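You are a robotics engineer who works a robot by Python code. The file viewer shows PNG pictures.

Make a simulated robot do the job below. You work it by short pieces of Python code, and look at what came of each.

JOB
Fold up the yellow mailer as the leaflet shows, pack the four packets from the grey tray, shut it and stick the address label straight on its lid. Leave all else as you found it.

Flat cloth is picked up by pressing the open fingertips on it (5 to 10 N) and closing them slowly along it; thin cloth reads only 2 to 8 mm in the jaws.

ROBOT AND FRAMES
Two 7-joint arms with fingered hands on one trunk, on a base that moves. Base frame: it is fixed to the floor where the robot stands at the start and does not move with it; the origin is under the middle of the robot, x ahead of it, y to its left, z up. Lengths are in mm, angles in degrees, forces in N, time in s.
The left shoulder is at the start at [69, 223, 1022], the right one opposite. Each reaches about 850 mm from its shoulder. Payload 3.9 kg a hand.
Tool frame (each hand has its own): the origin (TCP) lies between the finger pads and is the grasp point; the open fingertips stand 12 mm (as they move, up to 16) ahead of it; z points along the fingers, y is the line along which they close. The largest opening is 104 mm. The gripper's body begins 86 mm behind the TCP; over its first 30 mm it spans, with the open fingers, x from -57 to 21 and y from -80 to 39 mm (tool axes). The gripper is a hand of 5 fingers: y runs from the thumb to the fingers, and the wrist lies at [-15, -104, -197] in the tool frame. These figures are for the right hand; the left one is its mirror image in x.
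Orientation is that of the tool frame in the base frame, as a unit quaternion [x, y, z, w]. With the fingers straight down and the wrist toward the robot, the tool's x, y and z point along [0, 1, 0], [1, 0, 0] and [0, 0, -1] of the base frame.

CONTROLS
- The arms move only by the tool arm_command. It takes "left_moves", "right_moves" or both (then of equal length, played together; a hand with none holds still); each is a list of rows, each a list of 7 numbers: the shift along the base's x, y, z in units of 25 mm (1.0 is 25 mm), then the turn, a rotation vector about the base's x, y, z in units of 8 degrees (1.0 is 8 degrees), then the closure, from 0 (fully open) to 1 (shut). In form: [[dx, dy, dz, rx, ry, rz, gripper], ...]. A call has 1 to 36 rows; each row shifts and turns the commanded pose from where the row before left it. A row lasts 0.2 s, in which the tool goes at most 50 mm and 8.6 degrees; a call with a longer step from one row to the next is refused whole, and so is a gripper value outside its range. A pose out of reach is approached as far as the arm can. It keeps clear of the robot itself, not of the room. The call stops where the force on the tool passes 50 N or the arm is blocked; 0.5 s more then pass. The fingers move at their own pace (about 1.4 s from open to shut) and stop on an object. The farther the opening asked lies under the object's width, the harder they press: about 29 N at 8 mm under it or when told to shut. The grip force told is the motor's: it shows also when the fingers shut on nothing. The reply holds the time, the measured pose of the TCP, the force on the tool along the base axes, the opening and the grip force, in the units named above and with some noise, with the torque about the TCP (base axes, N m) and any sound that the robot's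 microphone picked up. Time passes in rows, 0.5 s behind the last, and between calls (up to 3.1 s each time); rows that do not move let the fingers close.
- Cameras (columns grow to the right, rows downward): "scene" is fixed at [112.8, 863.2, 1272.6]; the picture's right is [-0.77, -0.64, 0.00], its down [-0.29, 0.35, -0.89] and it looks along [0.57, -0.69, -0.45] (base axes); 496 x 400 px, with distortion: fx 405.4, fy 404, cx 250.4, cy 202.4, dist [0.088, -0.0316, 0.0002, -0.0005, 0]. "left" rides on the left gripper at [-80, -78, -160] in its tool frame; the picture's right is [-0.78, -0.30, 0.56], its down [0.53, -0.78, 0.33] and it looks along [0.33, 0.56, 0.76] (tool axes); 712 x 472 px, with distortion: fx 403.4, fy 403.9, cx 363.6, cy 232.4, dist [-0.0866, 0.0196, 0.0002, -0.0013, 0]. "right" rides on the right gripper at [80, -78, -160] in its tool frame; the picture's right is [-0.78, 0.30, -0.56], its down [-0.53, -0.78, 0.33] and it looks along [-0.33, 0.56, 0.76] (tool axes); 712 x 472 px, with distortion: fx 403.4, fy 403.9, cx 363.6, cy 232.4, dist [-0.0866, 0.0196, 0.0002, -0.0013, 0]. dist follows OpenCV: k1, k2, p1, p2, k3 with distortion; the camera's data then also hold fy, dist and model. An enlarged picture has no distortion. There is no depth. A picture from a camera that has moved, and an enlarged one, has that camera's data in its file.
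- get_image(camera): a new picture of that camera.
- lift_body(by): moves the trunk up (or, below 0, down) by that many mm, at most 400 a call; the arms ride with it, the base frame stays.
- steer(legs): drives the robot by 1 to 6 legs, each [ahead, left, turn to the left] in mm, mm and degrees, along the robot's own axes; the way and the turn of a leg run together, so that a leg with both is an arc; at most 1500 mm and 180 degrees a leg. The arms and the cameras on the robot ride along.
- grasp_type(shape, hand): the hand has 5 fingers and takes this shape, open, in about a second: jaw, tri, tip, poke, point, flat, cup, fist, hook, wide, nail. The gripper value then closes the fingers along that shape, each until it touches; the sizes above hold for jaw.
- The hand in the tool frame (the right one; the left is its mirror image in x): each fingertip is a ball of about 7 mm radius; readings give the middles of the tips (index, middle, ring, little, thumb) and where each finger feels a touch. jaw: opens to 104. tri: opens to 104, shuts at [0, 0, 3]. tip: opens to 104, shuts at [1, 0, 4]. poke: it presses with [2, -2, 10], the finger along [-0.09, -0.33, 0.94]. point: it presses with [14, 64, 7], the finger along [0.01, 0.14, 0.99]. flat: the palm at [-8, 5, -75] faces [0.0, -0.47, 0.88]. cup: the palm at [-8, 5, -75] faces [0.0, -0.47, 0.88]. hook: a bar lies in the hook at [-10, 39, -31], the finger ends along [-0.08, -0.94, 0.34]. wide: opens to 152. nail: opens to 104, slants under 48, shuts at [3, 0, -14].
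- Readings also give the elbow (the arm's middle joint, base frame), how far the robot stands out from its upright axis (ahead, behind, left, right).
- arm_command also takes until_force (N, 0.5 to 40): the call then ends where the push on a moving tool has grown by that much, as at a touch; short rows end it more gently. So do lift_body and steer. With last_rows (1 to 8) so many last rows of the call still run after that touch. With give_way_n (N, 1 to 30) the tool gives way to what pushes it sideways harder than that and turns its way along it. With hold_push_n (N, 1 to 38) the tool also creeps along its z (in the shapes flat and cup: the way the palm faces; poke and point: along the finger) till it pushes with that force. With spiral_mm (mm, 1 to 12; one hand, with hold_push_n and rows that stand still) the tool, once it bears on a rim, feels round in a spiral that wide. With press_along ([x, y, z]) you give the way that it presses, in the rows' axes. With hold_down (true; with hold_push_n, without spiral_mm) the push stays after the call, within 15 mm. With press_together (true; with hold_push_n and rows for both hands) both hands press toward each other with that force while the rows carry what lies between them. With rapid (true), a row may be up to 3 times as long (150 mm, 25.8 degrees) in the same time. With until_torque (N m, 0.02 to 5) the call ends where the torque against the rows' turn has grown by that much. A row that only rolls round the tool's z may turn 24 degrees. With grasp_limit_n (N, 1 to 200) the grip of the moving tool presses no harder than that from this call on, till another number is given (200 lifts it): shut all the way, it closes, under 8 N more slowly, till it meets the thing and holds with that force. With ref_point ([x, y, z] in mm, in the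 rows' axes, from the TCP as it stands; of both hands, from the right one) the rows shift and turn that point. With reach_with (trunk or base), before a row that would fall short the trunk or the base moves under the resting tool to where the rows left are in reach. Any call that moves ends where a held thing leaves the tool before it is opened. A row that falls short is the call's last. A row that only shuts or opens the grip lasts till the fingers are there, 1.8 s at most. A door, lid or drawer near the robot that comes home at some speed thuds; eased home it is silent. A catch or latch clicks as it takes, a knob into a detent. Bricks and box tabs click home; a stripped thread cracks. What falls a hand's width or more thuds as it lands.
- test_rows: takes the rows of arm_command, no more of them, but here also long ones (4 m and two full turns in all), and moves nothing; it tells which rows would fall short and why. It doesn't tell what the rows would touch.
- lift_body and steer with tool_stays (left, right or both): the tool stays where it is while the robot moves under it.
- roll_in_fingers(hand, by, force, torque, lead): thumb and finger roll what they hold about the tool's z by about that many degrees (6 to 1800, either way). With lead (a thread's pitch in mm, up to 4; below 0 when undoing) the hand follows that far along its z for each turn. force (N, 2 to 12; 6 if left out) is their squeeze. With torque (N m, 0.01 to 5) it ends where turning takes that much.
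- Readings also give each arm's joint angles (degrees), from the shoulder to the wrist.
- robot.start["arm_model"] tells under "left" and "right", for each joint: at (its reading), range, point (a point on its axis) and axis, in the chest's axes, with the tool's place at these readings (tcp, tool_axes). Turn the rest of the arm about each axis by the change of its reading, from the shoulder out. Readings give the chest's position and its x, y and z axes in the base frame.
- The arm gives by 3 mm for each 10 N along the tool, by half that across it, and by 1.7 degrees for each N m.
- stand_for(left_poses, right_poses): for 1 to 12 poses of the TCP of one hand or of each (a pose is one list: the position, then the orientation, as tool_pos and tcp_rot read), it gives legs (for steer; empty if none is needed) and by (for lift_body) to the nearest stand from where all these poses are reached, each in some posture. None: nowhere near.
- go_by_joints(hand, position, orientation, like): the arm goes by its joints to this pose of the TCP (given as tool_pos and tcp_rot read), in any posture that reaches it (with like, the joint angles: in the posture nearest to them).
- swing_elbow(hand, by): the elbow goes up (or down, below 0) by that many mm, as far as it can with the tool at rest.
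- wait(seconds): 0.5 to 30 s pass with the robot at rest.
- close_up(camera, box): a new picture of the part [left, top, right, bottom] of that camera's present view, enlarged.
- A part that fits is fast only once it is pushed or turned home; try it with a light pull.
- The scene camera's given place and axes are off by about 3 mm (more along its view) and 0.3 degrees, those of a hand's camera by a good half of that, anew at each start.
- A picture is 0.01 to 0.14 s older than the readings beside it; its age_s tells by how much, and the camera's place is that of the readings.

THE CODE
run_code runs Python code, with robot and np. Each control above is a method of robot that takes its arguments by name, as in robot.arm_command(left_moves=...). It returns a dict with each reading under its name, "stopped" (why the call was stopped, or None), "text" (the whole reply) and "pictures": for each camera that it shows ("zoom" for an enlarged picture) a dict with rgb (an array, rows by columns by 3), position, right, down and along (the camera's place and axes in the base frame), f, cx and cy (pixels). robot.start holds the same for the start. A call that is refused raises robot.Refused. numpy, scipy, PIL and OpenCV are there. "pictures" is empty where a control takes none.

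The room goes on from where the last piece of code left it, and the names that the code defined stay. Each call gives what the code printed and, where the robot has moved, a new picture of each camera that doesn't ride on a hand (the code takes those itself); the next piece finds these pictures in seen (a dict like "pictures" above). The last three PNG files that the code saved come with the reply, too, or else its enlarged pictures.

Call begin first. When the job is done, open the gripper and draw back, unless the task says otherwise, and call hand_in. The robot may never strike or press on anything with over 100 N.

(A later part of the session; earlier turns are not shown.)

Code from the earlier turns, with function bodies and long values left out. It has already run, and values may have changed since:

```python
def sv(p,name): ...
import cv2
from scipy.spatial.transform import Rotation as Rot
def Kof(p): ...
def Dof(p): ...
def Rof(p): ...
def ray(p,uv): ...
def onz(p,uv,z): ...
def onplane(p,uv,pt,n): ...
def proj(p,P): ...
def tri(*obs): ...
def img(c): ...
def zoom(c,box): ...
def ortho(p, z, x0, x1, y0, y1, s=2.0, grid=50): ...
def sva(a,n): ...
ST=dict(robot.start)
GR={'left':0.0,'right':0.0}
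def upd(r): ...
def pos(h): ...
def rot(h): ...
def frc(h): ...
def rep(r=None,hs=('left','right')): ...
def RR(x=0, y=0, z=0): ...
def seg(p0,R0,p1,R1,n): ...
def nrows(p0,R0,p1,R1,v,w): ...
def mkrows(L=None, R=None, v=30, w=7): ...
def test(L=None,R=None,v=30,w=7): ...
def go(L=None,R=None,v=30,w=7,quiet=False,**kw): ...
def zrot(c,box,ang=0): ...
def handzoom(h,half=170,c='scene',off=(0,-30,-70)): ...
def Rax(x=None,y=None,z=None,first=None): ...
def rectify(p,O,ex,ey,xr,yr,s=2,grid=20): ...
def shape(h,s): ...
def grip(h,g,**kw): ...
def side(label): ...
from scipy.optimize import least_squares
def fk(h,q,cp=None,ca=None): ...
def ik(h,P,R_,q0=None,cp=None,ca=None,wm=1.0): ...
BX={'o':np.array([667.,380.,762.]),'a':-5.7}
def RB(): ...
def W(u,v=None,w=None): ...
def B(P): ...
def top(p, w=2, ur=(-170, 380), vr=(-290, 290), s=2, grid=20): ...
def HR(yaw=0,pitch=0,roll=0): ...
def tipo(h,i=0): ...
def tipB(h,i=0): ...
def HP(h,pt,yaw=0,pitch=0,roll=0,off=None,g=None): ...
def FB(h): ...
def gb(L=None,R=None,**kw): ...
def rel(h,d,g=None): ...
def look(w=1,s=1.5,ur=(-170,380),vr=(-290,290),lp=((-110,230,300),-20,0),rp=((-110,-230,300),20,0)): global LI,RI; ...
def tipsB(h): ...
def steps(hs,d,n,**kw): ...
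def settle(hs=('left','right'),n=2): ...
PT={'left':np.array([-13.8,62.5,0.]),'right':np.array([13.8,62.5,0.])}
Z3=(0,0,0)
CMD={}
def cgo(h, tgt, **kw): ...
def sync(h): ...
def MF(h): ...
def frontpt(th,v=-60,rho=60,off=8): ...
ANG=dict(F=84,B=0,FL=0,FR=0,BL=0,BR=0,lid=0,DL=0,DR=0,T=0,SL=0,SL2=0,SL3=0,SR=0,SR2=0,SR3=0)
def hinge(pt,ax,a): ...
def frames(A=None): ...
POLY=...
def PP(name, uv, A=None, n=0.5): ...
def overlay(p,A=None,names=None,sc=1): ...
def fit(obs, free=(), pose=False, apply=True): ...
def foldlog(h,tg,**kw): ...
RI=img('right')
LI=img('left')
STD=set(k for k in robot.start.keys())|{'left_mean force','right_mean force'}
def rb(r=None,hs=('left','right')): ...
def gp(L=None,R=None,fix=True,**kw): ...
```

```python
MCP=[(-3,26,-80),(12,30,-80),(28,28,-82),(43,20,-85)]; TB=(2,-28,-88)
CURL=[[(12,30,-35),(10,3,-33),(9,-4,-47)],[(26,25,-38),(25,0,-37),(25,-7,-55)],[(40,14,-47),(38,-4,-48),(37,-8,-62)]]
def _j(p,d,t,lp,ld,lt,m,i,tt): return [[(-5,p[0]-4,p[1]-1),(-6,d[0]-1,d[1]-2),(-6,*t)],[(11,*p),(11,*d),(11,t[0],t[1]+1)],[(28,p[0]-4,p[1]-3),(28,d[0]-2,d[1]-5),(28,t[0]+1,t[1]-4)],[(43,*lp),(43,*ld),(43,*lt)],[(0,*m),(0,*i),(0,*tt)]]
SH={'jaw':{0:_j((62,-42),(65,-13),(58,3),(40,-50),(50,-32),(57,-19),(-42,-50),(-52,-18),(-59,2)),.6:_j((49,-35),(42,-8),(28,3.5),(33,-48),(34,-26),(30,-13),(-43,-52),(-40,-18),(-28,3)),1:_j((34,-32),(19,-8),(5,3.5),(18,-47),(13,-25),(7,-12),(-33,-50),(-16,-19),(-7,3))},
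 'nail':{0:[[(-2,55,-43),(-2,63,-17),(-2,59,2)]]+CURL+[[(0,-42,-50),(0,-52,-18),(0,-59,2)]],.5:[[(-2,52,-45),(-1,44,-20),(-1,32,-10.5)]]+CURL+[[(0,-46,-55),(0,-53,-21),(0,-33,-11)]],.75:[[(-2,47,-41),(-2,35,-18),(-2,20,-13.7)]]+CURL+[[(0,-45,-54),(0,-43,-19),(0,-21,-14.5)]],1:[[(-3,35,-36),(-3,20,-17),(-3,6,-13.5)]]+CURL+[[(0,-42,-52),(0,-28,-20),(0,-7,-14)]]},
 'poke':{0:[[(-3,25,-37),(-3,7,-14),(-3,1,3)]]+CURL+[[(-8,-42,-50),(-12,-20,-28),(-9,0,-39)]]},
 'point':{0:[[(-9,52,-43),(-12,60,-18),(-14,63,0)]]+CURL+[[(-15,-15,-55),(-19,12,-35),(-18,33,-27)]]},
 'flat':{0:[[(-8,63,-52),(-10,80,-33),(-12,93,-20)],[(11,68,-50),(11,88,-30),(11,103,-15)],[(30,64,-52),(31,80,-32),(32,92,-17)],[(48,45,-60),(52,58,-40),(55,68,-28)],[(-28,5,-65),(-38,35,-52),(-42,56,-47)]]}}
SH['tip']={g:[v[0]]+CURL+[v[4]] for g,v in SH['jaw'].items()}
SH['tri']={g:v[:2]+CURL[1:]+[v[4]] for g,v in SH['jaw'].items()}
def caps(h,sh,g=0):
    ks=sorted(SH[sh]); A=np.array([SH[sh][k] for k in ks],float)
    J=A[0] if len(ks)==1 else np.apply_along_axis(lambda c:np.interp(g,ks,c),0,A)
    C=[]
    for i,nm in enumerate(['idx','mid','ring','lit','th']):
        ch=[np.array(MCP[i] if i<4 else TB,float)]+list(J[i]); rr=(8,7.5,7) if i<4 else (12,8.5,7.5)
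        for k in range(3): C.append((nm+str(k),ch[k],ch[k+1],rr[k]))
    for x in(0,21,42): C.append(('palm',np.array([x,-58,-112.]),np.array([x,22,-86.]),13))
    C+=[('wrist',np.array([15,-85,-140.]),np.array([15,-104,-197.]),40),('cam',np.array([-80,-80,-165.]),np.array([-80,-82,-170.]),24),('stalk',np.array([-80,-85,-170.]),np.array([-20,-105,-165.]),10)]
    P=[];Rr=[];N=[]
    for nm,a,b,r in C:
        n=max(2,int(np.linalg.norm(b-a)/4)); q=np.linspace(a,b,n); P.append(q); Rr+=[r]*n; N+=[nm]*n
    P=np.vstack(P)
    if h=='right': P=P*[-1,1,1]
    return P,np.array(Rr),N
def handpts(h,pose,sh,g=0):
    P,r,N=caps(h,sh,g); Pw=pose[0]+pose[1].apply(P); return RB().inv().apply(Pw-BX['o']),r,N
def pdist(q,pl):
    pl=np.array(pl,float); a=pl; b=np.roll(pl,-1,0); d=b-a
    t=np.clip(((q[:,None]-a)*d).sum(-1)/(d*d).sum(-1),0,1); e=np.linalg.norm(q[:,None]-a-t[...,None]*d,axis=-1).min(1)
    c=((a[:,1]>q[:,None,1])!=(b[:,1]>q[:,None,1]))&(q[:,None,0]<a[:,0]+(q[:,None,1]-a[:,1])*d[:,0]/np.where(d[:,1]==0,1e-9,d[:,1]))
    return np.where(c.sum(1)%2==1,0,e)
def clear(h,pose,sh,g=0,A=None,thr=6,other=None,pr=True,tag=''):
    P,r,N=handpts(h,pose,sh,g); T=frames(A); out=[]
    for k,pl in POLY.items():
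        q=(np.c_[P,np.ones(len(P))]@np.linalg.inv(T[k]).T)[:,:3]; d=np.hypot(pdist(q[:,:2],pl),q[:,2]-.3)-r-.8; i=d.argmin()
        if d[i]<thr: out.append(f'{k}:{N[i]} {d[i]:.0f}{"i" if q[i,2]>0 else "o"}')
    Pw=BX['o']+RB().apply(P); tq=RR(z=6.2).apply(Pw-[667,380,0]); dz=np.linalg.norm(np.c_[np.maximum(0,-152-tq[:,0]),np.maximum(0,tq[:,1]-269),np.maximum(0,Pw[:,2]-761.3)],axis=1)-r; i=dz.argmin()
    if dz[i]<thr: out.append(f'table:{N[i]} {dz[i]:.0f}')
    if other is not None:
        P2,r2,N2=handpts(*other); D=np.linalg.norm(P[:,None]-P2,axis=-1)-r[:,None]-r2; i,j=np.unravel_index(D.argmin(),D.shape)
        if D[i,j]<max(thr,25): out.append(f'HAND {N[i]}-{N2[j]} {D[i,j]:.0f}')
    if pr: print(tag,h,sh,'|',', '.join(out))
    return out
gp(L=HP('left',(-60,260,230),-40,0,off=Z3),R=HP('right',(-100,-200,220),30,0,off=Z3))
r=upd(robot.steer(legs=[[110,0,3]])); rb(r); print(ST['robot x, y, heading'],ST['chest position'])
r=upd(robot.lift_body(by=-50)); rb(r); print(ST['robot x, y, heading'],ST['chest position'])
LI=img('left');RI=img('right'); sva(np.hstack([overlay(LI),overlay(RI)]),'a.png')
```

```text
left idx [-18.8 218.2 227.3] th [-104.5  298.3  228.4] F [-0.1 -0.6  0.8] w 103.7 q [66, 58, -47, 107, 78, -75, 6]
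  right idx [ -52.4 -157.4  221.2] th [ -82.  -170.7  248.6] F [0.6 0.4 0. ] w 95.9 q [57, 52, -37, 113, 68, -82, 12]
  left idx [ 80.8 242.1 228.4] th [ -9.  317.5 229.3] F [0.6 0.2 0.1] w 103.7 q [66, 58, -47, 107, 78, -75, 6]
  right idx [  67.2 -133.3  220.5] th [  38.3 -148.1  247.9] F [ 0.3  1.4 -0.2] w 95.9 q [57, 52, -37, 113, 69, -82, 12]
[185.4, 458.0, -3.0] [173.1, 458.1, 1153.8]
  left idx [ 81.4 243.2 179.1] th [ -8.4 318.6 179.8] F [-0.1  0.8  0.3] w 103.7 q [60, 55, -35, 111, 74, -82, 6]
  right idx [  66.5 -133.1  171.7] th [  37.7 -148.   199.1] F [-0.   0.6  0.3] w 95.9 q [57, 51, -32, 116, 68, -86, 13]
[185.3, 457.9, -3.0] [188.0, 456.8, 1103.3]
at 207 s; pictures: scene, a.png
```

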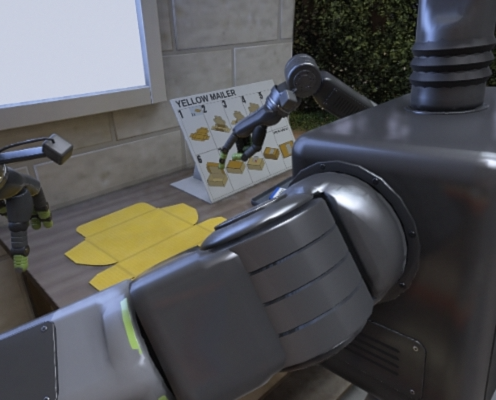

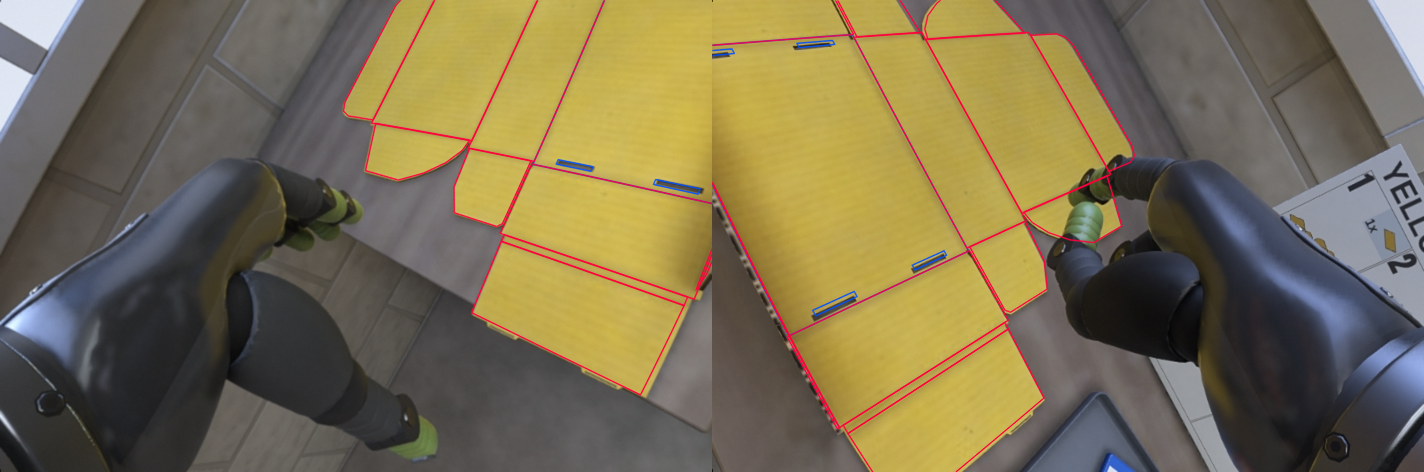

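```python
shape('right','jaw'); shape('left','nail'); grip('left',0.55); print(ST['left_fingertips'],ST['left_gripper_width'])
JM={'left':(11,59,4),'right':(-11,59,4)}
holdR=HP('right',(8,-25,8),8,-3,off=JM['right'])
for A in({'B':0},{'B':122},{'B':122,'lid':15}): clear('right',holdR,'jaw',0,A,thr=10,tag=str(A))
TH=tipo('left',4)
def BRot(axis,a): # rotation about a box-frame axis, in base frame
    return Rot.from_rotvec(RB().apply(axis)*np.radians(a))
def nailpose(b,frac=0.6,p=(191,138),yaw=-55,pitch=10):
    A={'B':b,'lid':min(12,b*.4),'DL':min(15,b*.5)}
    pt=PP('DL',p,A,-8); pt[2]=max(pt[2],7.5); R_=BRot((0,-1,0),b*frac)*HR(yaw,pitch)
    return (W(pt)-R_.apply(TH),R_,None),A
for b in(10,20,35,50,65):
    for fr in (.6,1.0):
        ps,A=nailpose(b,fr); clear('left',ps,'nail',.55,A,other=('right',holdR,'jaw',0),tag=f'{b} {fr}')
    print(ik('left',ps[0],ps[1]))
print(ik('right',holdR[0],holdR[1]))
```

```text
[[-0.2, 29.8, -14.0], [9.6, -4.1, -46.9], [25.6, -7.2, -54.8], [35.8, -8.1, -62.2], [-1.0, -30.7, -13.5]] 44.5
{'B': 0} right jaw | base:mid2 -0i, F:th0 -2o, table:mid2 2
{'B': 122} right jaw | base:mid2 -0i, F:th0 -2o, table:mid2 2
{'B': 122, 'lid': 15} right jaw | base:mid2 -0i, F:th0 -2o, lid:palm -4i, T:wrist -20i, table:mid2 2
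10 0.6 left nail | lid:idx2 -6o, DL:th1 -4i
10 1.0 left nail | lid:idx2 -7i, DL:th1 -3o
(array([ 58.5,  19.7, -45.8,  63.7,  68.4, -47.1, -38.9]), np.float64(0.000840444477107311), np.float64(42.71487953577774))
20 0.6 left nail | lid:idx2 -7i, DL:th1 -4o
20 1.0 left nail | lid:idx2 -7i, DL:th1 -3o
(array([ 58.2,  27. , -52.8,  76. ,  64.3, -37.1, -31.3]), np.float64(0.005767579274848981), np.float64(49.95404641906687))
35 0.6 left nail | lid:idx1 -8i, DL:ring1 -6i
35 1.0 left nail | lid:idx2 -6i, DL:th1 -2o
(array([ 50.2,  31.1, -48.3,  90.8,  46.6, -29.8, -24.9]), np.float64(0.0005228963138876835), np.float64(53.226609928034165))
50 0.6 left nail | lid:idx1 -8o, DL:ring0 -9i
50 1.0 left nail | lid:idx2 -6i, DL:th1 -2o
(array([ 39.5,  31.5, -41.7, 100.4,  30.2, -21.8, -24.2]), np.float64(0.0007373159565736563), np.float64(43.58129125881574))
65 0.6 left nail | lid:mid0 -8o, DL:ring0 -9i
65 1.0 left nail | lid:idx2 -6i, FL:cam -11i, DL:th1 -2o
(array([ 27.5,  28.7, -34.2, 106.1,  22.9, -10.9, -34.9]), np.float64(0.0009642258668508841), np.float64(37.9164037063984))
(array([ 46.8,  29.3, -62. , 124.6,  21.7, -96.3,  61.4]), np.float64(0.0011044682239020871), np.float64(18.66797665232025))
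at 211 s; pictures: scene
```

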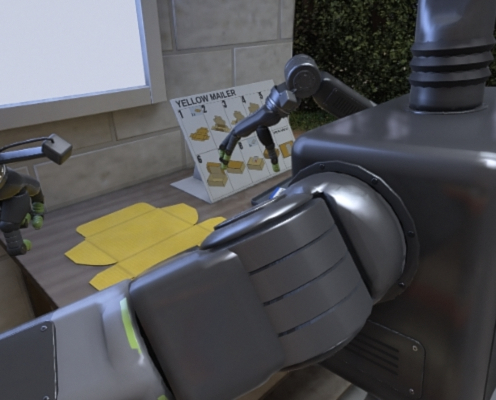

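```python
holdR=HP('right',(3,-35,8),12,-3,off=JM['right'])
for A in({'B':0},{'B':122}): clear('right',holdR,'jaw',0,A,thr=10,tag=str(A))
for pitch in (30,40):
  for b in(10,20,35,50,65):
    for fr in (.6,.85):
        ps,A=nailpose(b,fr,p=(188,143),pitch=pitch); clear('left',ps,'nail',.55,A,other=('right',holdR,'jaw',0),tag=f'{pitch} {b} {fr}')
    print(ik('left',ps[0],ps[1])[0])
```

```text
{'B': 0} right jaw | base:mid2 -0i, F:th0 2o, table:mid2 2
{'B': 122} right jaw | base:mid2 -0i, F:th0 2o, table:mid2 2
30 10 0.6 left nail | DL:th2 2o, table:th1 5
30 10 0.85 left nail | DL:th2 2o, table:th1 5
[ 48.7  21.5 -35.5  65.4  91.9 -38.7 -65.4]
30 20 0.6 left nail | DL:th2 2o
30 20 0.85 left nail | DL:th2 2o
[ 50.3  29.4 -46.3  74.1 102.8 -26.7 -70.6]
30 35 0.6 left nail | DL:ring1 1i
30 35 0.85 left nail | DL:th2 2o
[ 41.6  30.1 -37.7  85.3  99.8 -23.3 -79.8]
30 50 0.6 left nail | lid:idx2 2i, DL:lit1 -4i
30 50 0.85 left nail | DL:th2 2o
[ 54.1  44.  -67.   92.7  38.2  11.4 -11.4]
30 65 0.6 left nail | lid:idx2 -2i, DL:lit1 -8i
30 65 0.85 left nail | FL:cam 2i, DL:th2 2o
[ 42.8  43.8 -57.1  97.7  32.9  16.9 -22.3]
40 10 0.6 left nail | DL:th2 1o, table:th1 2
40 10 0.85 left nail | DL:th2 1o, table:th1 1
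[ 46.6  22.3 -35.5  62.7 114.2 -36.4 -86.2]
40 20 0.6 left nail | DL:th2 2o
40 20 0.85 left nail | DL:th2 1o
[ 39.9  18.3 -22.2  70.3 103.8 -40.3 -89.1]
40 35 0.6 left nail | DL:th2 2o
40 35 0.85 left nail | DL:th2 2o
[ 62.4  41.3 -78.1  79.9  31.2  23.9  10.5]
40 50 0.6 left nail | DL:ring1 -1i
40 50 0.85 left nail | DL:th2 2o
[ 53.5  43.  -68.6  86.   29.1  27.3  -2.9]
40 65 0.6 left nail | DL:lit1 -6i
40 65 0.85 left nail | DL:th2 2o
[ 45.7  43.5 -62.   90.1  25.8  33.4 -14.4]
at 211 s; pictures: none, as the robot has not moved
```

```python
def up(p,d,g=None): return (p[0]+RB().apply(d if np.ndim(d) else (0,0,d)),p[1],g)
gp(L=HP('left',(172,165,80),-55,10,off=TH),R=up(holdR,90))
gp(L=HP('left',(172,165,20),-55,10,off=TH),R=up(holdR,12),v=12)
r=gb(R=rel('right',(0,0,-25)),v=3,until_force=3)
r=gb(R=rel('right',(0,0,-7)),v=2)
r=gb(L=rel('left',(0,0,-25)),v=2,until_force=1.5)
print(tipsB('right'))
LI=img('left');RI=img('right'); sva(overlay(LI),'a.png'); sv(RI,'b.png'); sv(zoom('scene',[40,170,200,300]),'c.png')
```

```text
left idx [207.  115.8  89.4] th [172.2 164.1  78.5] F [-0.2  0.1 -0.2] w 44.5 q [64, 23, -43, 67, 72, -63, -31]
  right idx [ -0.1 -18.5  98.5] th [-114.7  -48.8  106.9] F [ 1.  -1.2  0.4] w 95.5 q [58, 30, -55, 132, 38, -106, 60]
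  left idx [205.8 117.2  31.3] th [170.9 165.4  20.2] F [ 0.  -0.5  0.7] w 44.5 q [60, 22, -43, 63, 72, -58, -37]
  right idx [  1.2 -19.   21.5] th [-113.4  -49.1   29.3] F [-0.1 -0.2 -0.3] w 95.5 q [49, 33, -62, 128, 26, -95, 59]
  > right_touch: [-, [-6.2, 62.9, 12.5], -, -, -]
  > stopped in row 7 (right hand): the force on the tool changed by as much as was asked; the commanded pose now lies on the row's line, as far along as the tool got
  right idx [  0.6 -19.8   9.9] th [-114.   -49.9   17.4] F [-0.5  0.6  0.9] w 95.5 q [48, 34, -62, 127, 24, -93, 59]
  > right_touch: [-, [-8.8, 61.2, 11.0], -, -, -]
  right idx [  1.9 -18.7   8.6] th [-112.9  -48.7   14.1] F [-1.5 -1.1  9.9] w 94.9 q [47, 34, -63, 127, 23, -92, 59]
  > left_touch: [-, -, -, -, [2.4, -34.7, -6.9]]
  > stopped in row 10 (left hand): the force on the tool changed by as much as was asked; the commanded pose now lies on the row's line, as far along as the tool got
  left idx [206.8 117.1  16.7] th [171.9 165.3   5.6] F [-0.6 -0.5 -0.2] w 44.6 q [59, 21, -43, 61, 72, -57, -39]
[[   4.   -18.5    9.9]
 [   8.5  -34.9    9.2]
 [  11.4  -52.4   13.7]
 [  12.1  -66.9   33.1]
 [-110.9  -48.1   14.6]]
at 232 s; pictures: scene, a.png, b.png, c.png
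```

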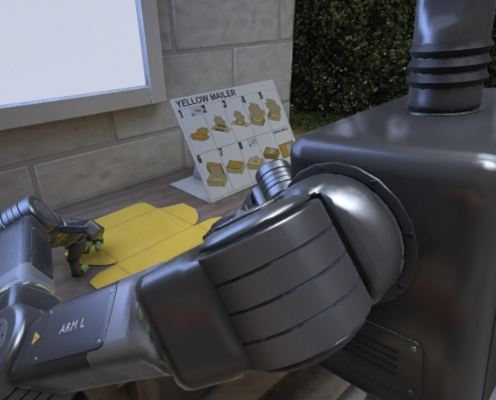

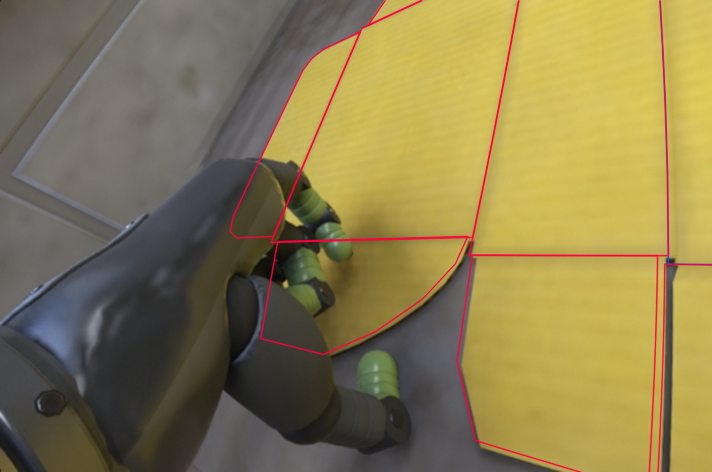

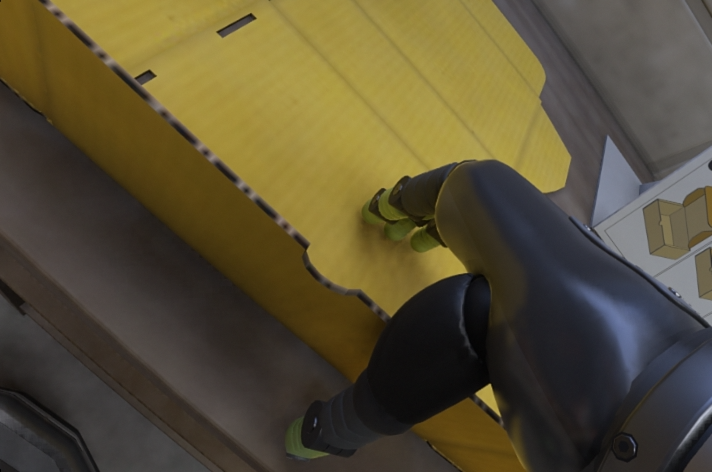

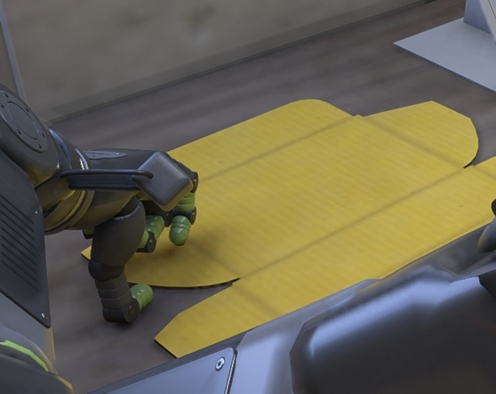

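```python
gb(L=rel('left',(0,0,10),0.48),v=5); settle(['left'],2); TH=tipo('left',4); print(ST['left_fingertips'])
gp(L=HP('left',(172,165,14),-55,7,off=TH),v=5)
r=gb(L=rel('left',(0,0,-15)),v=1.5,until_force=1.5)
def push(h,d,n,N=2.5,**kw):
    d=RB().apply(d)/n/25
    r=upd(robot.arm_command(**{h+'_moves':[[*map(float,d),0,0,0,float(GR[h])]]*n},hold_push_n=N,press_along=[0,0,-1],**kw)); rb(r,[h]); return r
dn=np.array([np.cos(np.radians(-55)),np.sin(np.radians(-55)),0])
push('left',dn*8,6)
z1=zoom('scene',[55,230,125,290]); 
push('left',dn*8,6)
z2=zoom('scene',[55,230,125,290]); 
sva(np.hstack([z1['rgb'],z2['rgb']]),'a.png'); LI=img('left'); sva(overlay(LI),'b.png')
```

```text
left idx [208.6 113.3  21.4] th [169.8 168.2  11.5] F [ 0.4 -0.1 -0.3] w 54.2 q [59, 21, -43, 62, 72, -58, -38]
[[-0.3, 33.8, -8.5], [9.6, -4.1, -46.9], [25.6, -7.2, -54.8], [35.8, -8.1, -62.2], [-0.8, -35.5, -11.3]]
  left idx [211.3 108.8  18.9] th [171.2 165.1  13.1] F [ 0.  -0.1  0. ] w 54.1 q [62, 20, -45, 60, 70, -59, -36]
  > left_touch: [-, -, -, -, [2.6, -31.0, -0.8]]
  > stopped in row 7 (left hand): the force on the tool changed by as much as was asked; the commanded pose now lies on the row's line, as far along as the tool got
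  left idx [212.2 107.3  12.4] th [172.7 163.2   6.4] F [0.2 1.4 0.3] w 54.1 q [61, 19, -45, 59, 70, -59, -37]
  > left_touch: [-, -, -, -, [3.1, -32.7, -0.8]]
  left idx [216.4 101.7  14.7] th [178.2 158.6   6.8] F [-0.2  0.7  1.9] w 54.3 q [62, 18, -45, 57, 70, -59, -37]
  > left_touch: [-, -, -, -, [0.4, -30.7, -2.8]]
  left idx [220.4  95.5  13.1] th [181.8 151.8   6.9] F [-1.5  0.   0.8] w 54.1 q [63, 17, -45, 55, 70, -58, -38]
at 246 s; pictures: scene, a.png, b.png
```

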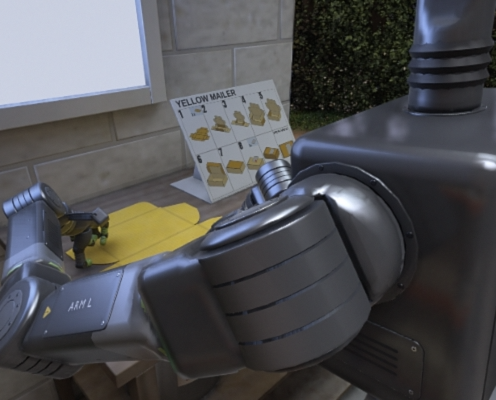

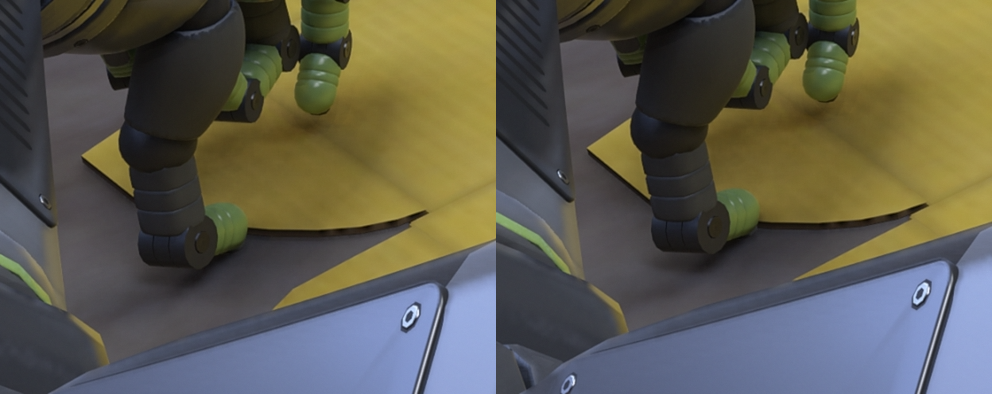

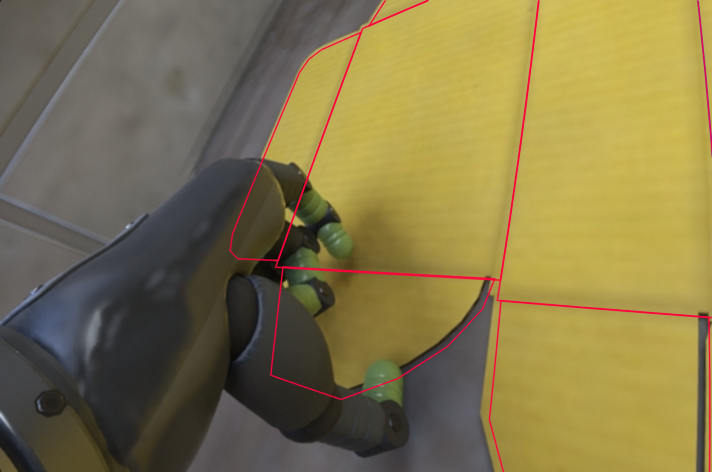

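```python
sv(zoom('left',[320,320,470,430]),'a.png'); sv(zoom('scene',[70,250,105,278]),'b.png'); print(ST['text'])
```

```text
time: 244.6
left_tool_pos: [850.0, 504.4, 762.5]
left_tcp_rot: [0.959, 0.277, 0.016, 0.059]
left_contact_force: [-1.5, 0.1, 0.8]
left_torque: [0.04, 0.03, 0.0]
left_gripper_width: 54.1
left_gripper_force: 0.1
left_shape: nail
left_fingertips: [[-0.3, 33.8, -8.5], [9.6, -4.1, -46.9], [25.6, -7.2, -54.8], [35.8, -8.1, -62.2], [0.3, -34.7, -10.7]]
left_touch: [-, -, -, -, [0.4, -30.7, -2.8]]
left_joint angles: [62.7, 16.6, -44.9, 55.1, 70.0, -58.3, -37.7]
left_elbow: [518.4, 744.2, 934.8]
right_tool_pos: [587.4, 358.3, 776.6]
right_tcp_rot: [0.65, 0.76, -0.012, -0.004]
right_contact_force: [0.4, 1.0, 0.6]
right_torque: [0.01, 0.02, 0.01]
right_gripper_width: 95.2
right_gripper_force: 0.1
right_shape: jaw
right_fingertips: [[6.1, 59.4, 3.2], [-10.1, 58.7, 4.3], [-28.7, 59.7, -0.3], [-43.2, 57.1, -19.5], [0.0, -59.2, 1.2]]
right_joint angles: [47.1, 33.7, -62.8, 127.4, 22.4, -92.5, 59.4]
right_elbow: [396.4, 58.2, 891.2]
left joints allow a turn about the tool's z of: [30.0, -130.0]
trunk travel left (down, up): [-218.0, 174.0]
robot x, y, heading: [185.3, 457.9, -3.0]
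stands out: [719.0, 407.0, 382.0, 464.0]
chest position: [188.7, 456.8, 1101.5]
chest axes: [[0.9923, -0.0558, -0.1105], [0.0562, 0.9984, 0.0001], [0.1103, -0.0063, 0.9939]]
at 249 s; pictures: a.png, b.png
```

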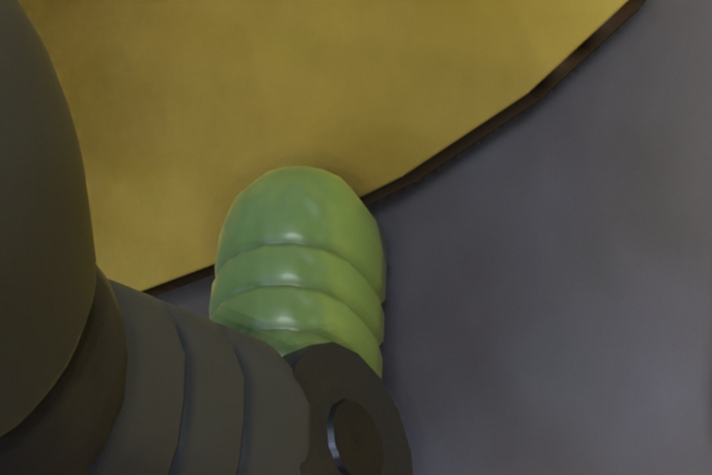

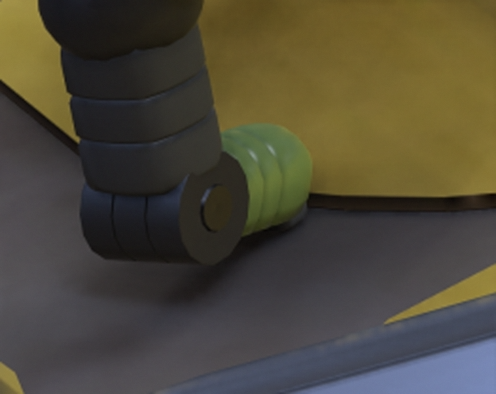

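```python
def hold(h,N=12,n=4):
    r=upd(robot.arm_command(**{h+'_moves':[[0,0,0,0,0,0,float(GR[h])]]*n},hold_push_n=N,hold_down=True,press_along=[0,0,-1])); rb(r,[h]); return r
hold('right',14)
def rs(h,d,n=1,still=3,rv=(0,0,0),g=None,**kw):
    ST.pop(h+'_touch',None); g=GR[h] if g is None else g
    d=RB().apply(d)/n/25; rv=RB().apply(rv)/n/8
    r=upd(robot.arm_command(**{h+'_moves':[[*map(float,d),*map(float,rv),float(GR[h]+(g-GR[h])*(i+1)/n)] for i in range(n)]+[[0,0,0,0,0,0,float(g)]]*still},**kw)); GR[h]=g
    o='right' if h=='left' else 'left'
    print(h[0],'idx',tipB(h),'th',tipB(h,4),'F',MF(h) if still>1 else FB(h),'o',FB(o),ST.get(h+'_touch'),r['stopped'] or '',[l for l in r['text'].split('\n') if l.split(':')[0] not in STD and 'touch' not in l.split(':')[0] and 'allow' not in l and l!=r['stopped']])
    return r
rs('left',dn*3,2)
z1=zoom('scene',[70,245,110,278])
rs('left',dn*1+[0,0,5],3)
z2=zoom('scene',[70,245,110,278])
rs('left',dn*1+[0,0,5],3)
z3=zoom('scene',[70,245,110,278])
sva(np.hstack([z1['rgb'],z2['rgb'],z3['rgb']]),'a.png')
```

```text
> right_still pressing with: 14
  > right_touch: [-, [-8.4, 59.9, 11.1], -, -, -]
  right idx [  6.1 -18.6   8.7] th [-108.8  -48.3    9.5] F [-3.9 -1.8 13.8] w 94.7 q [46, 34, -63, 128, 20, -91, 60]
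l idx [221.9  92.5  13.3] th [182.7 148.7   7.8] F [-0.2  0.7  1.5] o [-0.6 -0.1 13.8] [None, None, None, None, [-0.6, -31.4, -3.8]]  ['right_still pressing with: 14']
l idx [223.9  91.6  17.8] th [184.4 147.4  11.6] F [-0.6  1.2 -0.1] o [ 5.   1.1 12.9] [None, None, None, None, [2.9, -32.2, -0.5]]  ['right_still pressing with: 14']
l idx [223.8  90.5  21.8] th [184.  146.9  15.6] F [ 0.1  0.1 -0.1] o [ 4.5  0.6 14.6] None  ['right_still pressing with: 14']
at 260 s; pictures: scene, a.png
```

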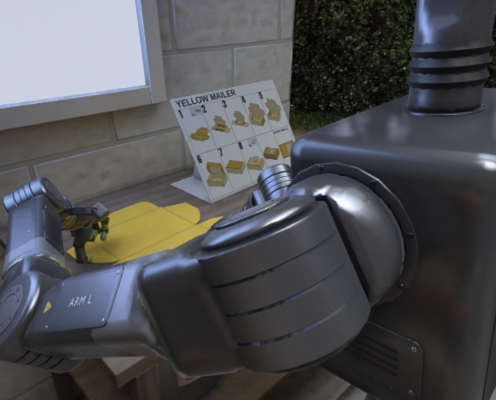

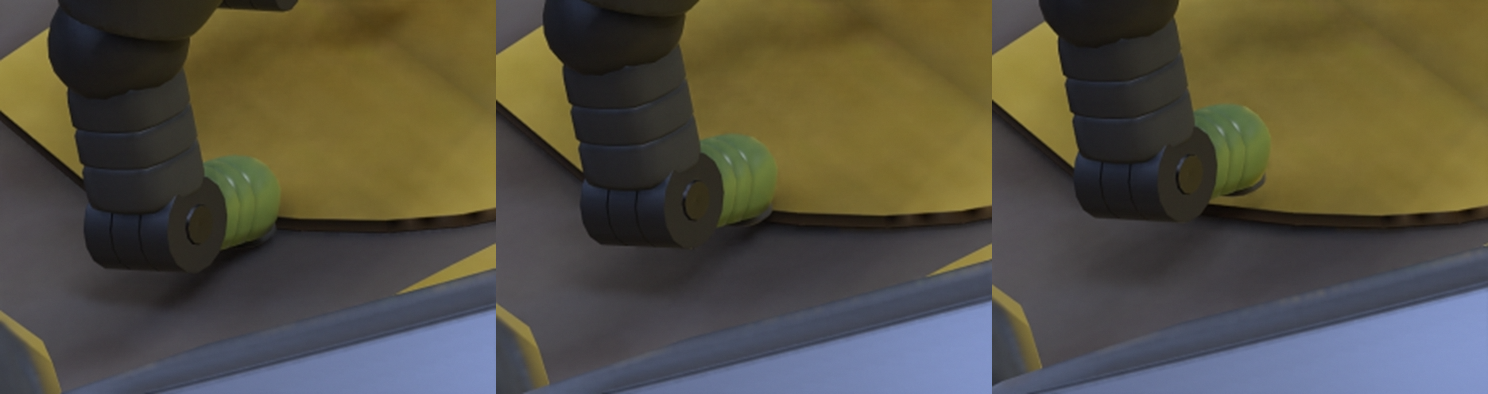

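```python
gb(L=rel('left',(-10,20,100)),R=rel('right',(0,0,100)),v=12)
LOOKL=lambda:HP('left',(-40,230,240),-35,0,off=Z3)
LOOKR=lambda:HP('right',(-40,-220,240),35,0,off=Z3)
gp(L=LOOKL(),R=LOOKR())
LI=img('left');RI=img('right'); sva(overlay(LI),'a.png'); sva(overlay(RI),'b.png')
```

```text
left idx [214.2 111.6 122.8] th [174.5 168.  116.6] F [-0.2 -0.9  0.8] w 54.2 q [69, 22, -42, 66, 70, -70, -28]
  right idx [  3.1 -19.9  98.1] th [-111.3  -49.9  103.3] F [-0.1 -0.5  0.2] w 95.4 q [57, 30, -55, 132, 34, -106, 60]
  left idx [-12.3 209.6 249.1] th [-69.  249.4 251.5] F [-0.1 -0.7  0.5] w 54.2 q [67, 52, -31, 127, 77, -96, 26]
  right idx [   5.6 -180.1  236.1] th [ -88.1 -252.5  238.2] F [ 0.9 -0.6  0.3] w 95.4 q [59, 62, -23, 123, 84, -91, 13]
at 270 s; pictures: scene, a.png, b.png
```

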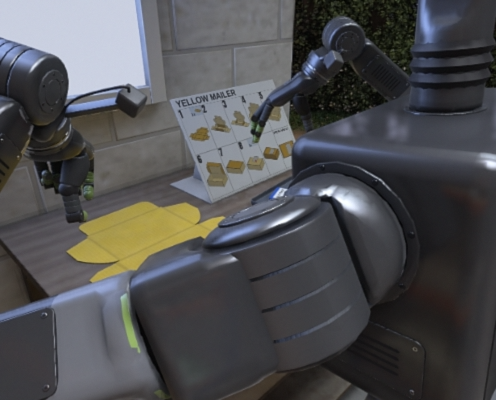

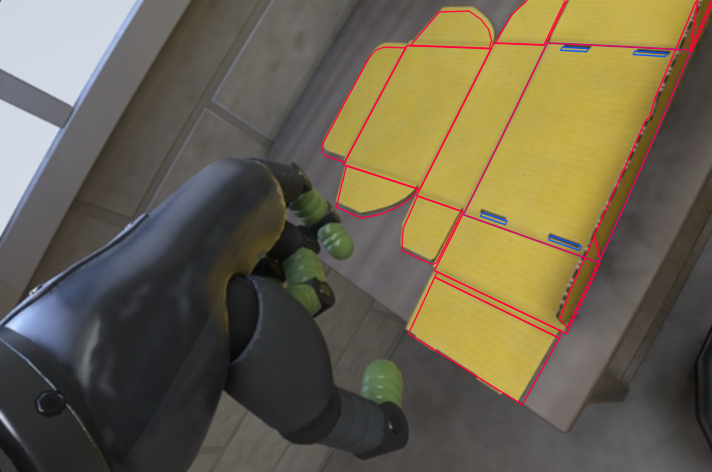

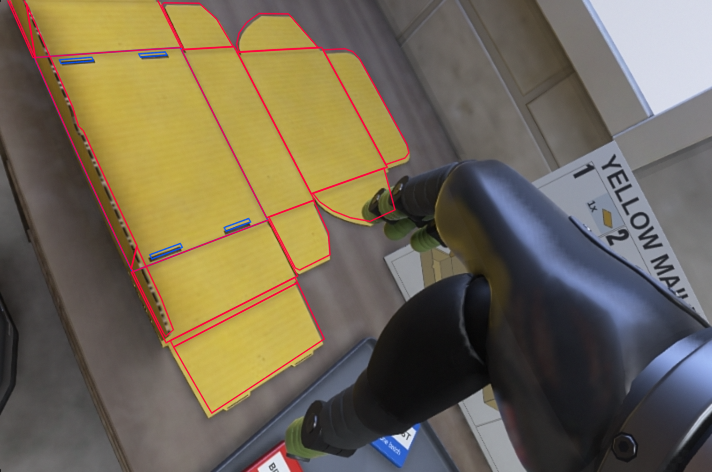

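```python
def locate(ps,win=22,apply=True,pr=True):
    src=[];dst=[]
    M=RB().as_matrix()
    for p in ps:
        for a in(1,-1):
            for b in(1,-1):
                c=np.array([39*a,109*b]); s=3
                o=rectify(p,W(c[0],c[1],.5),M[:,0],M[:,1],(-win-20,win+20),(-win-8,win+8),s,0).astype(float)
                Y=(o[...,0]+o[...,1])/2-o[...,2]*.8
                t=np.ones((int(14*s),int(40*s)),np.float32); t[int(5*s):int(9*s),int(5*s):int(35*s)]=0
                m=cv2.matchTemplate(cv2.GaussianBlur(Y.astype('f4'),(0,0),1),cv2.GaussianBlur(t,(0,0),2),cv2.TM_CCOEFF_NORMED); _,q,_,ij=cv2.minMaxLoc(m)
                d=np.array([(ij[0]+t.shape[1]/2)/s-win-20,(ij[1]+t.shape[0]/2)/s-win-8])
                if q>.75: src.append(c); dst.append(c+d)
                if pr: print(c,round(q,2),d,end=' | ')
        if pr: print()
    src=np.array(src,float);dst=np.array(dst)
    f=lambda x:(src@np.array([[np.cos(x[2]),np.sin(x[2])],[-np.sin(x[2]),np.cos(x[2])]])+x[:2]-dst).ravel()
    s=least_squares(f,np.zeros(3),loss='soft_l1'); print('shift',s.x[:2],round(np.degrees(s.x[2]),2),'n',len(src),'res',np.abs(f(s.x)).max().round(1))
    if apply: BX['o']=W(s.x[0],s.x[1],0); BX['a']+=np.degrees(s.x[2])
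locate([LI,RI]); print(BX)
pin=HP('right',(-75,-40,42),0,0,off=Z3)
gp(R=[up(pin,130),up(pin,0)],v=20)
r=gb(R=(None,None,1.0),grasp_limit_n=10); grip('right',1.0); rb(None,['right']); print(ST['text'])
RI=img('right'); sva(overlay(RI),'b.png')
```

```text
[ 39 109] 0.95 [ 2.3 -3.3] | [  39 -109] 0.94 [-1.3 -4.3] | [-39 109] 0.94 [ 2.  -1.7] | [ -39 -109] 0.92 [-2. -3.] | 
[ 39 109] 0.96 [ 0.7 -3.3] | [  39 -109] 0.97 [-2.  -3.7] | [-39 109] 0.96 [ 0.3 -2.3] | [ -39 -109] 0.96 [-2.3 -2.7] | 
shift [-0.3 -3. ] -0.86 n 8 res 1.0
{'o': array([641.8, 389. , 762. ]), 'a': np.float64(-3.6425320110365265)}
  right idx [-15.5 -33.   39.5] th [-133.7  -40.    41.3] F [ 0.4 -0.1 -0.1] w 95.4 q [75, 36, -91, 134, 31, -96, 95]
  > right_touch: [[6.3, -1.4, 5.0], [-11.5, -2.2, 3.8], [-26.9, -3.1, 2.3], -, [0.1, -5.0, 1.9]]
  right idx [-72.1 -33.4  38.5] th [-85.5 -39.9  39.5] F [ 0.6 -0.6 -0.3] w 0.1 q [75, 36, -91, 134, 31, -96, 95]
  right idx [-72.  -33.2  38.4] th [-85.4 -39.7  39.4] F [-0.3 -0.4  0.2] w 0.1 q [75, 36, -91, 134, 31, -96, 95]
time: 281.8
left_tool_pos: [614.5, 623.2, 1002.5]
left_tcp_rot: [0.899, 0.438, 0.002, 0.0]
left_contact_force: [0.4, -0.2, 0.5]
left_mean force: [0.18, 0.19, -0.02]
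left_torque: [0.02, 0.03, -0.01]
left_gripper_width: 54.2
left_gripper_force: 0.0
left_shape: nail
left_fingertips: [[-0.3, 33.8, -8.5], [9.6, -4.1, -46.9], [25.6, -7.2, -54.8], [35.8, -8.1, -62.2], [-0.5, -35.5, -10.9]]
left_joint angles: [67.3, 51.5, -31.3, 127.0, 76.8, -96.0, 25.7]
left_elbow: [447.9, 916.2, 1009.5]
right_tool_pos: [564.6, 354.7, 804.4]
right_tcp_rot: [0.726, 0.687, 0.0, 0.002]
right_contact_force: [-0.3, -0.4, 0.2]
right_mean force: [0.02, -0.14, 0.09]
right_torque: [-0.01, -0.02, 0.07]
right_gripper_width: 0.1
right_gripper_force: 10.0
right_shape: jaw
right_fingertips: [[6.0, 2.9, 4.0], [-10.9, 3.3, 3.1], [-27.7, 2.2, 1.3], [-42.5, 3.0, -12.5], [-0.4, -10.5, 3.0]]
right_touch: [[6.5, -2.1, 5.0], [-11.1, -2.0, 3.4], [-27.9, -3.4, 1.6], -, [0.4, -4.2, 1.9]]
right_joint angles: [75.1, 35.8, -91.0, 133.6, 31.3, -96.4, 94.7]
right_elbow: [465.0, 43.6, 998.7]
right joints allow a turn about the tool's z of: [70.0, -260.0]
trunk travel left (down, up): [-218.0, 174.0]
robot x, y, heading: [185.3, 457.9, -3.0]
stands out: [477.0, 408.0, 553.0, 460.0]
chest position: [188.2, 457.9, 1102.9]
chest axes: [[0.9924, -0.0558, -0.1096], [0.0561, 0.9984, -0.0007], [0.1095, -0.0055, 0.994]]
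at 282 s; pictures: scene, b.png
```

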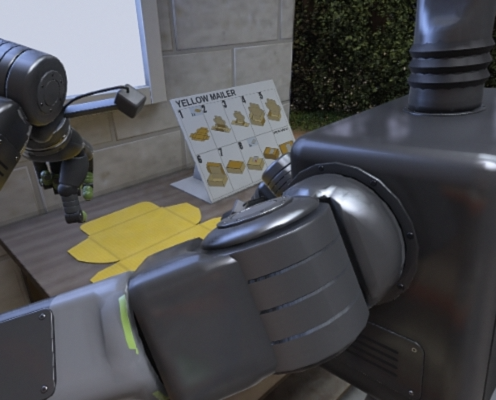

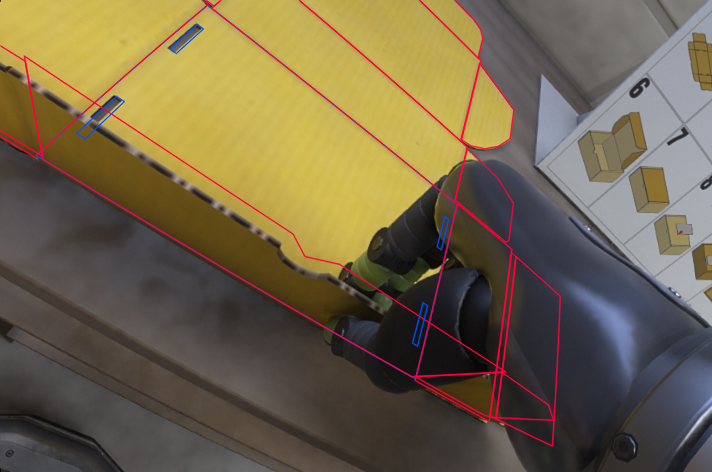

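```python
gp(L=HP('left',(-20,330,240),-35,0,off=Z3))
rs('right',(0,112,0),16)
BX['o']=W(0,112,0)
grip('right',0.0)
gb(R=rel('right',(0,0,130)),v=15)
r=upd(robot.steer(legs=[[5,75,0]])); print(ST['robot x, y, heading'])
gp(L=LOOKL(),R=LOOKR())
LI=img('left');RI=img('right'); locate([LI,RI]); print(BX); sva(overlay(LI),'a.png'); sva(overlay(RI),'b.png')
```

```text
> right_touch: [[6.6, -1.6, 4.8], [-10.5, -2.3, 4.1], [-27.9, -2.8, 1.7], -, [-0.3, -4.1, 2.2]]
  left idx [  8.5 309.3 247.9] th [-48.5 348.8 250.5] F [0.4 0.7 1.1] w 54.2 q [59, 63, -23, 117, 85, -90, 7]
r idx [-68.5  77.4  37.1] th [-84.6  73.2  38.7] F [ 0.  -0.5  0.4] o [0.4 0.3 0. ] [[8.3, 1.1, 5.9], [-8.8, -4.3, 2.8], None, None, [0.9, -4.5, 1.9]]  []
  right idx [-21.6 -32.3 167.9] th [-136.   -40.4  169.7] F [ 0.2  0.  -0.4] w 102.3 q [105, 13, -91, 122, 63, -99, 108]
[194.1, 533.0, -3.2]
  left idx [-13.8 209.4 250. ] th [-70.4 249.5 252.2] F [-0.   0.2 -0.3] w 54.2 q [62, 58, -27, 126, 81, -92, 19]
  right idx [   1.8 -182.3  236.8] th [ -88.1 -253.6  237.8] F [ 0.1  0.3 -0.2] w 102.3 q [104, 72, -78, 126, 90, -69, 23]
[ 39 109] 0.48 [ 7.3 21. ] | [  39 -109] 0.24 [ 15.7 -15.7] | [-39 109] 0.26 [-6.3  5.7] | [ -39 -109] 0.36 [-14.   -7.7] | 
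[ 39 109] 0.49 [ 8.3 21.3] | [  39 -109] 0.23 [ 16.7 -14.7] | [-39 109] 0.25 [-7.3  2. ] | [ -39 -109] 0.45 [-22.  -7.] | 
Traceback (most recent call last):
  File "code38", line 9, in <module>
    LI=img('left');RI=img('right'); locate([LI,RI]); print(BX); sva(overlay(LI),'a.png'); sva(overlay(RI),'b.png')
                                    ~~~~~~^^^^^^^^^
  File "code37", line 19, in locate
    s=least_squares(f,np.zeros(3),loss='soft_l1'); print('shift',s.x[:2],round(np.degrees(s.x[2]),2),'n',len(src),'res',np.abs(f(s.x)).max().round(1))
  File "code37", line 18, in <lambda>
    f=lambda x:(src@np.array([[np.cos(x[2]),np.sin(x[2])],[-np.sin(x[2]),np.cos(x[2])]])+x[:2]-dst).ravel()
                ~~~^~~~~~~~~~~~~~~~~~~~~~~~~~~~~~~~~~~~~~~~~~~~~~~~~~~~~~~~~~~~~~~~~~~~~
ValueError: matmul: Input operand 1 has a mismatch in its core dimension 0, with gufunc signature (n?,k),(k,m?)->(n?,m?) (size 2 is different from 0)
at 300 s; pictures: scene
```

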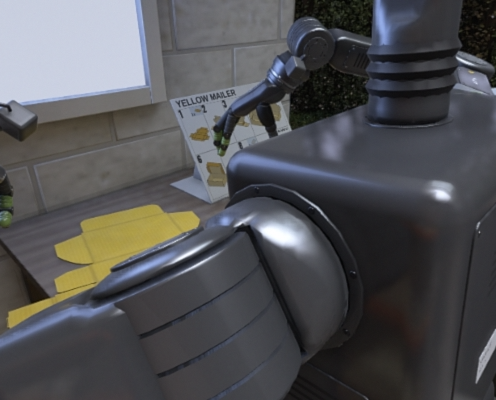

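```python
sva(np.hstack([top(LI,1,s=1.3),top(RI,1,s=1.3)]),'a.png')
```

```text
at 300 s; pictures: a.png
```

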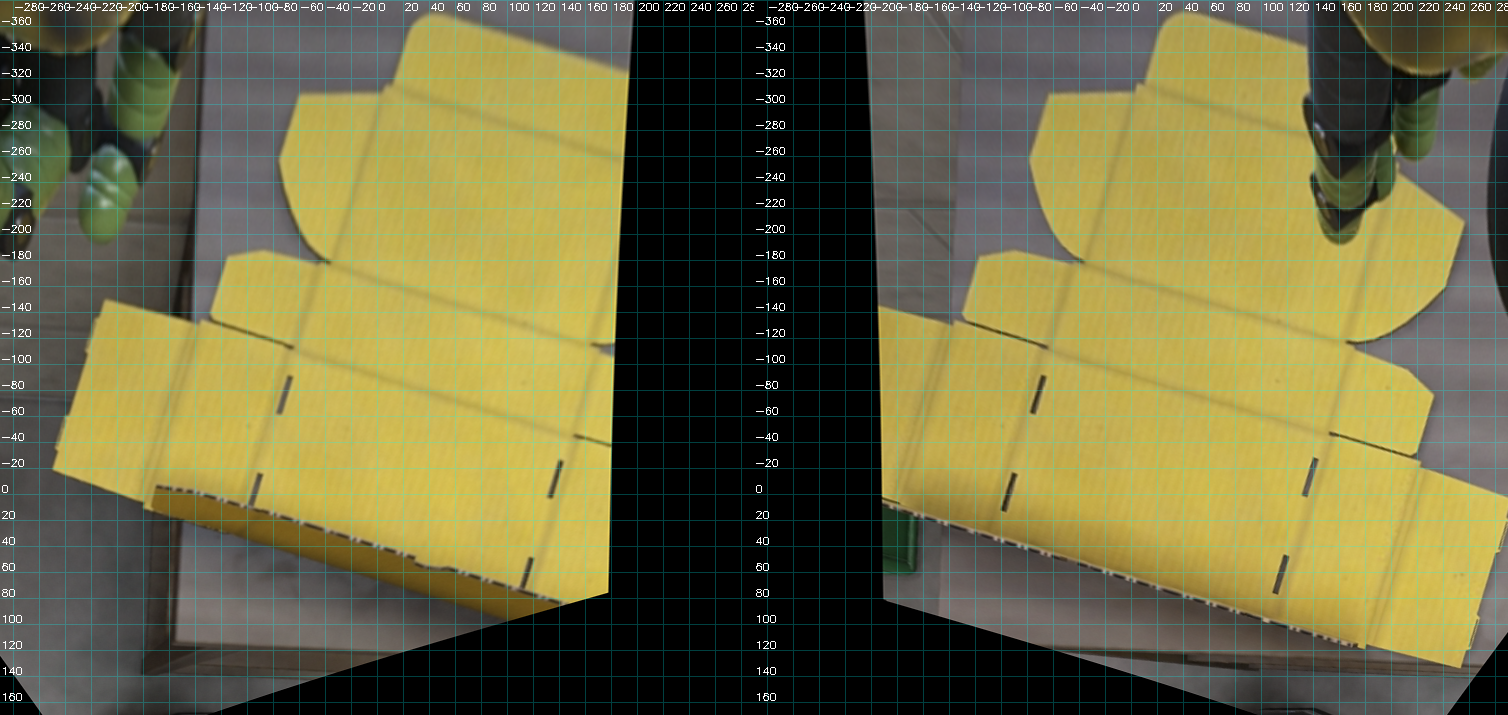

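```python
TGT=dict(o=BX['o'].copy(),a=BX['a'])
BX['o']=W(7.5,-22,0); BX['a']-=17
locate([LI,RI]); locate([LI,RI],win=8,pr=False); print(BX)
fit([(LI,'F',(-127,182),(0,0))],free=[],apply=False) if False else None
shape('left','jaw')
def pinF(h,v=88,w=42,g=.55): s=1 if h=='left' else -1; return HP(h,(-77,s*v,w),0,0,-15*s,off=Z3,g=g)
pl,pr_=pinF('left'),pinF('right')
clear('left',pl,'jaw',.55,other=('right',pr_,'jaw',.55)); clear('right',pr_,'jaw',.55)
test(L=[up(pl,100,.55),pl],R=[up(pr_,100,.55),pr_])
sva(np.hstack([overlay(LI),overlay(RI)]),'a.png')
```

```text
[ 39 109] 0.96 [-0.7  0. ] | [  39 -109] 0.96 [-1.3 -0.7] | [-39 109] 0.82 [-0.7  0.3] | [ -39 -109] 0.74 [-1.3 -0.7] | 
[ 39 109] 0.96 [-0.3  0.7] | [  39 -109] 0.97 [ 0.3 -0.3] | [-39 109] 0.96 [-1.   0.3] | [ -39 -109] 0.96 [-0.3 -0.7] | 
shift [-0.6 -0. ] 0.05 n 7 res 0.9
shift [0. 0.] -0.0 n 7 res 1.0
{'o': array([654.5, 478.5, 762. ]), 'a': np.float64(-20.596247283299462)}
 left jaw | 
 right jaw | 
right hand would fall short: row 6, 7, 8 (row 6: joint 4 at its end (1 is at the shoulder); short by 11.0 mm and 3.0 degrees; another posture of the arm reaches the last pose; with reach_with the robot looks for a place from which the rows are in reach)
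left fingertips at the last pose, as now bent (base frame): [[664.0, 563.0, 802.0], [672.0, 577.0, 797.0], [679.0, 593.0, 796.0], [683.0, 613.0, 811.0], [558.0, 609.0, 801.0]]
right fingertips at the last pose, as now bent (base frame): [[604.0, 410.0, 802.0], [603.0, 394.0, 798.0], [598.0, 378.0, 798.0], [586.0, 361.0, 810.0], [496.0, 445.0, 803.0]]
at 302 s; pictures: scene, a.png
```

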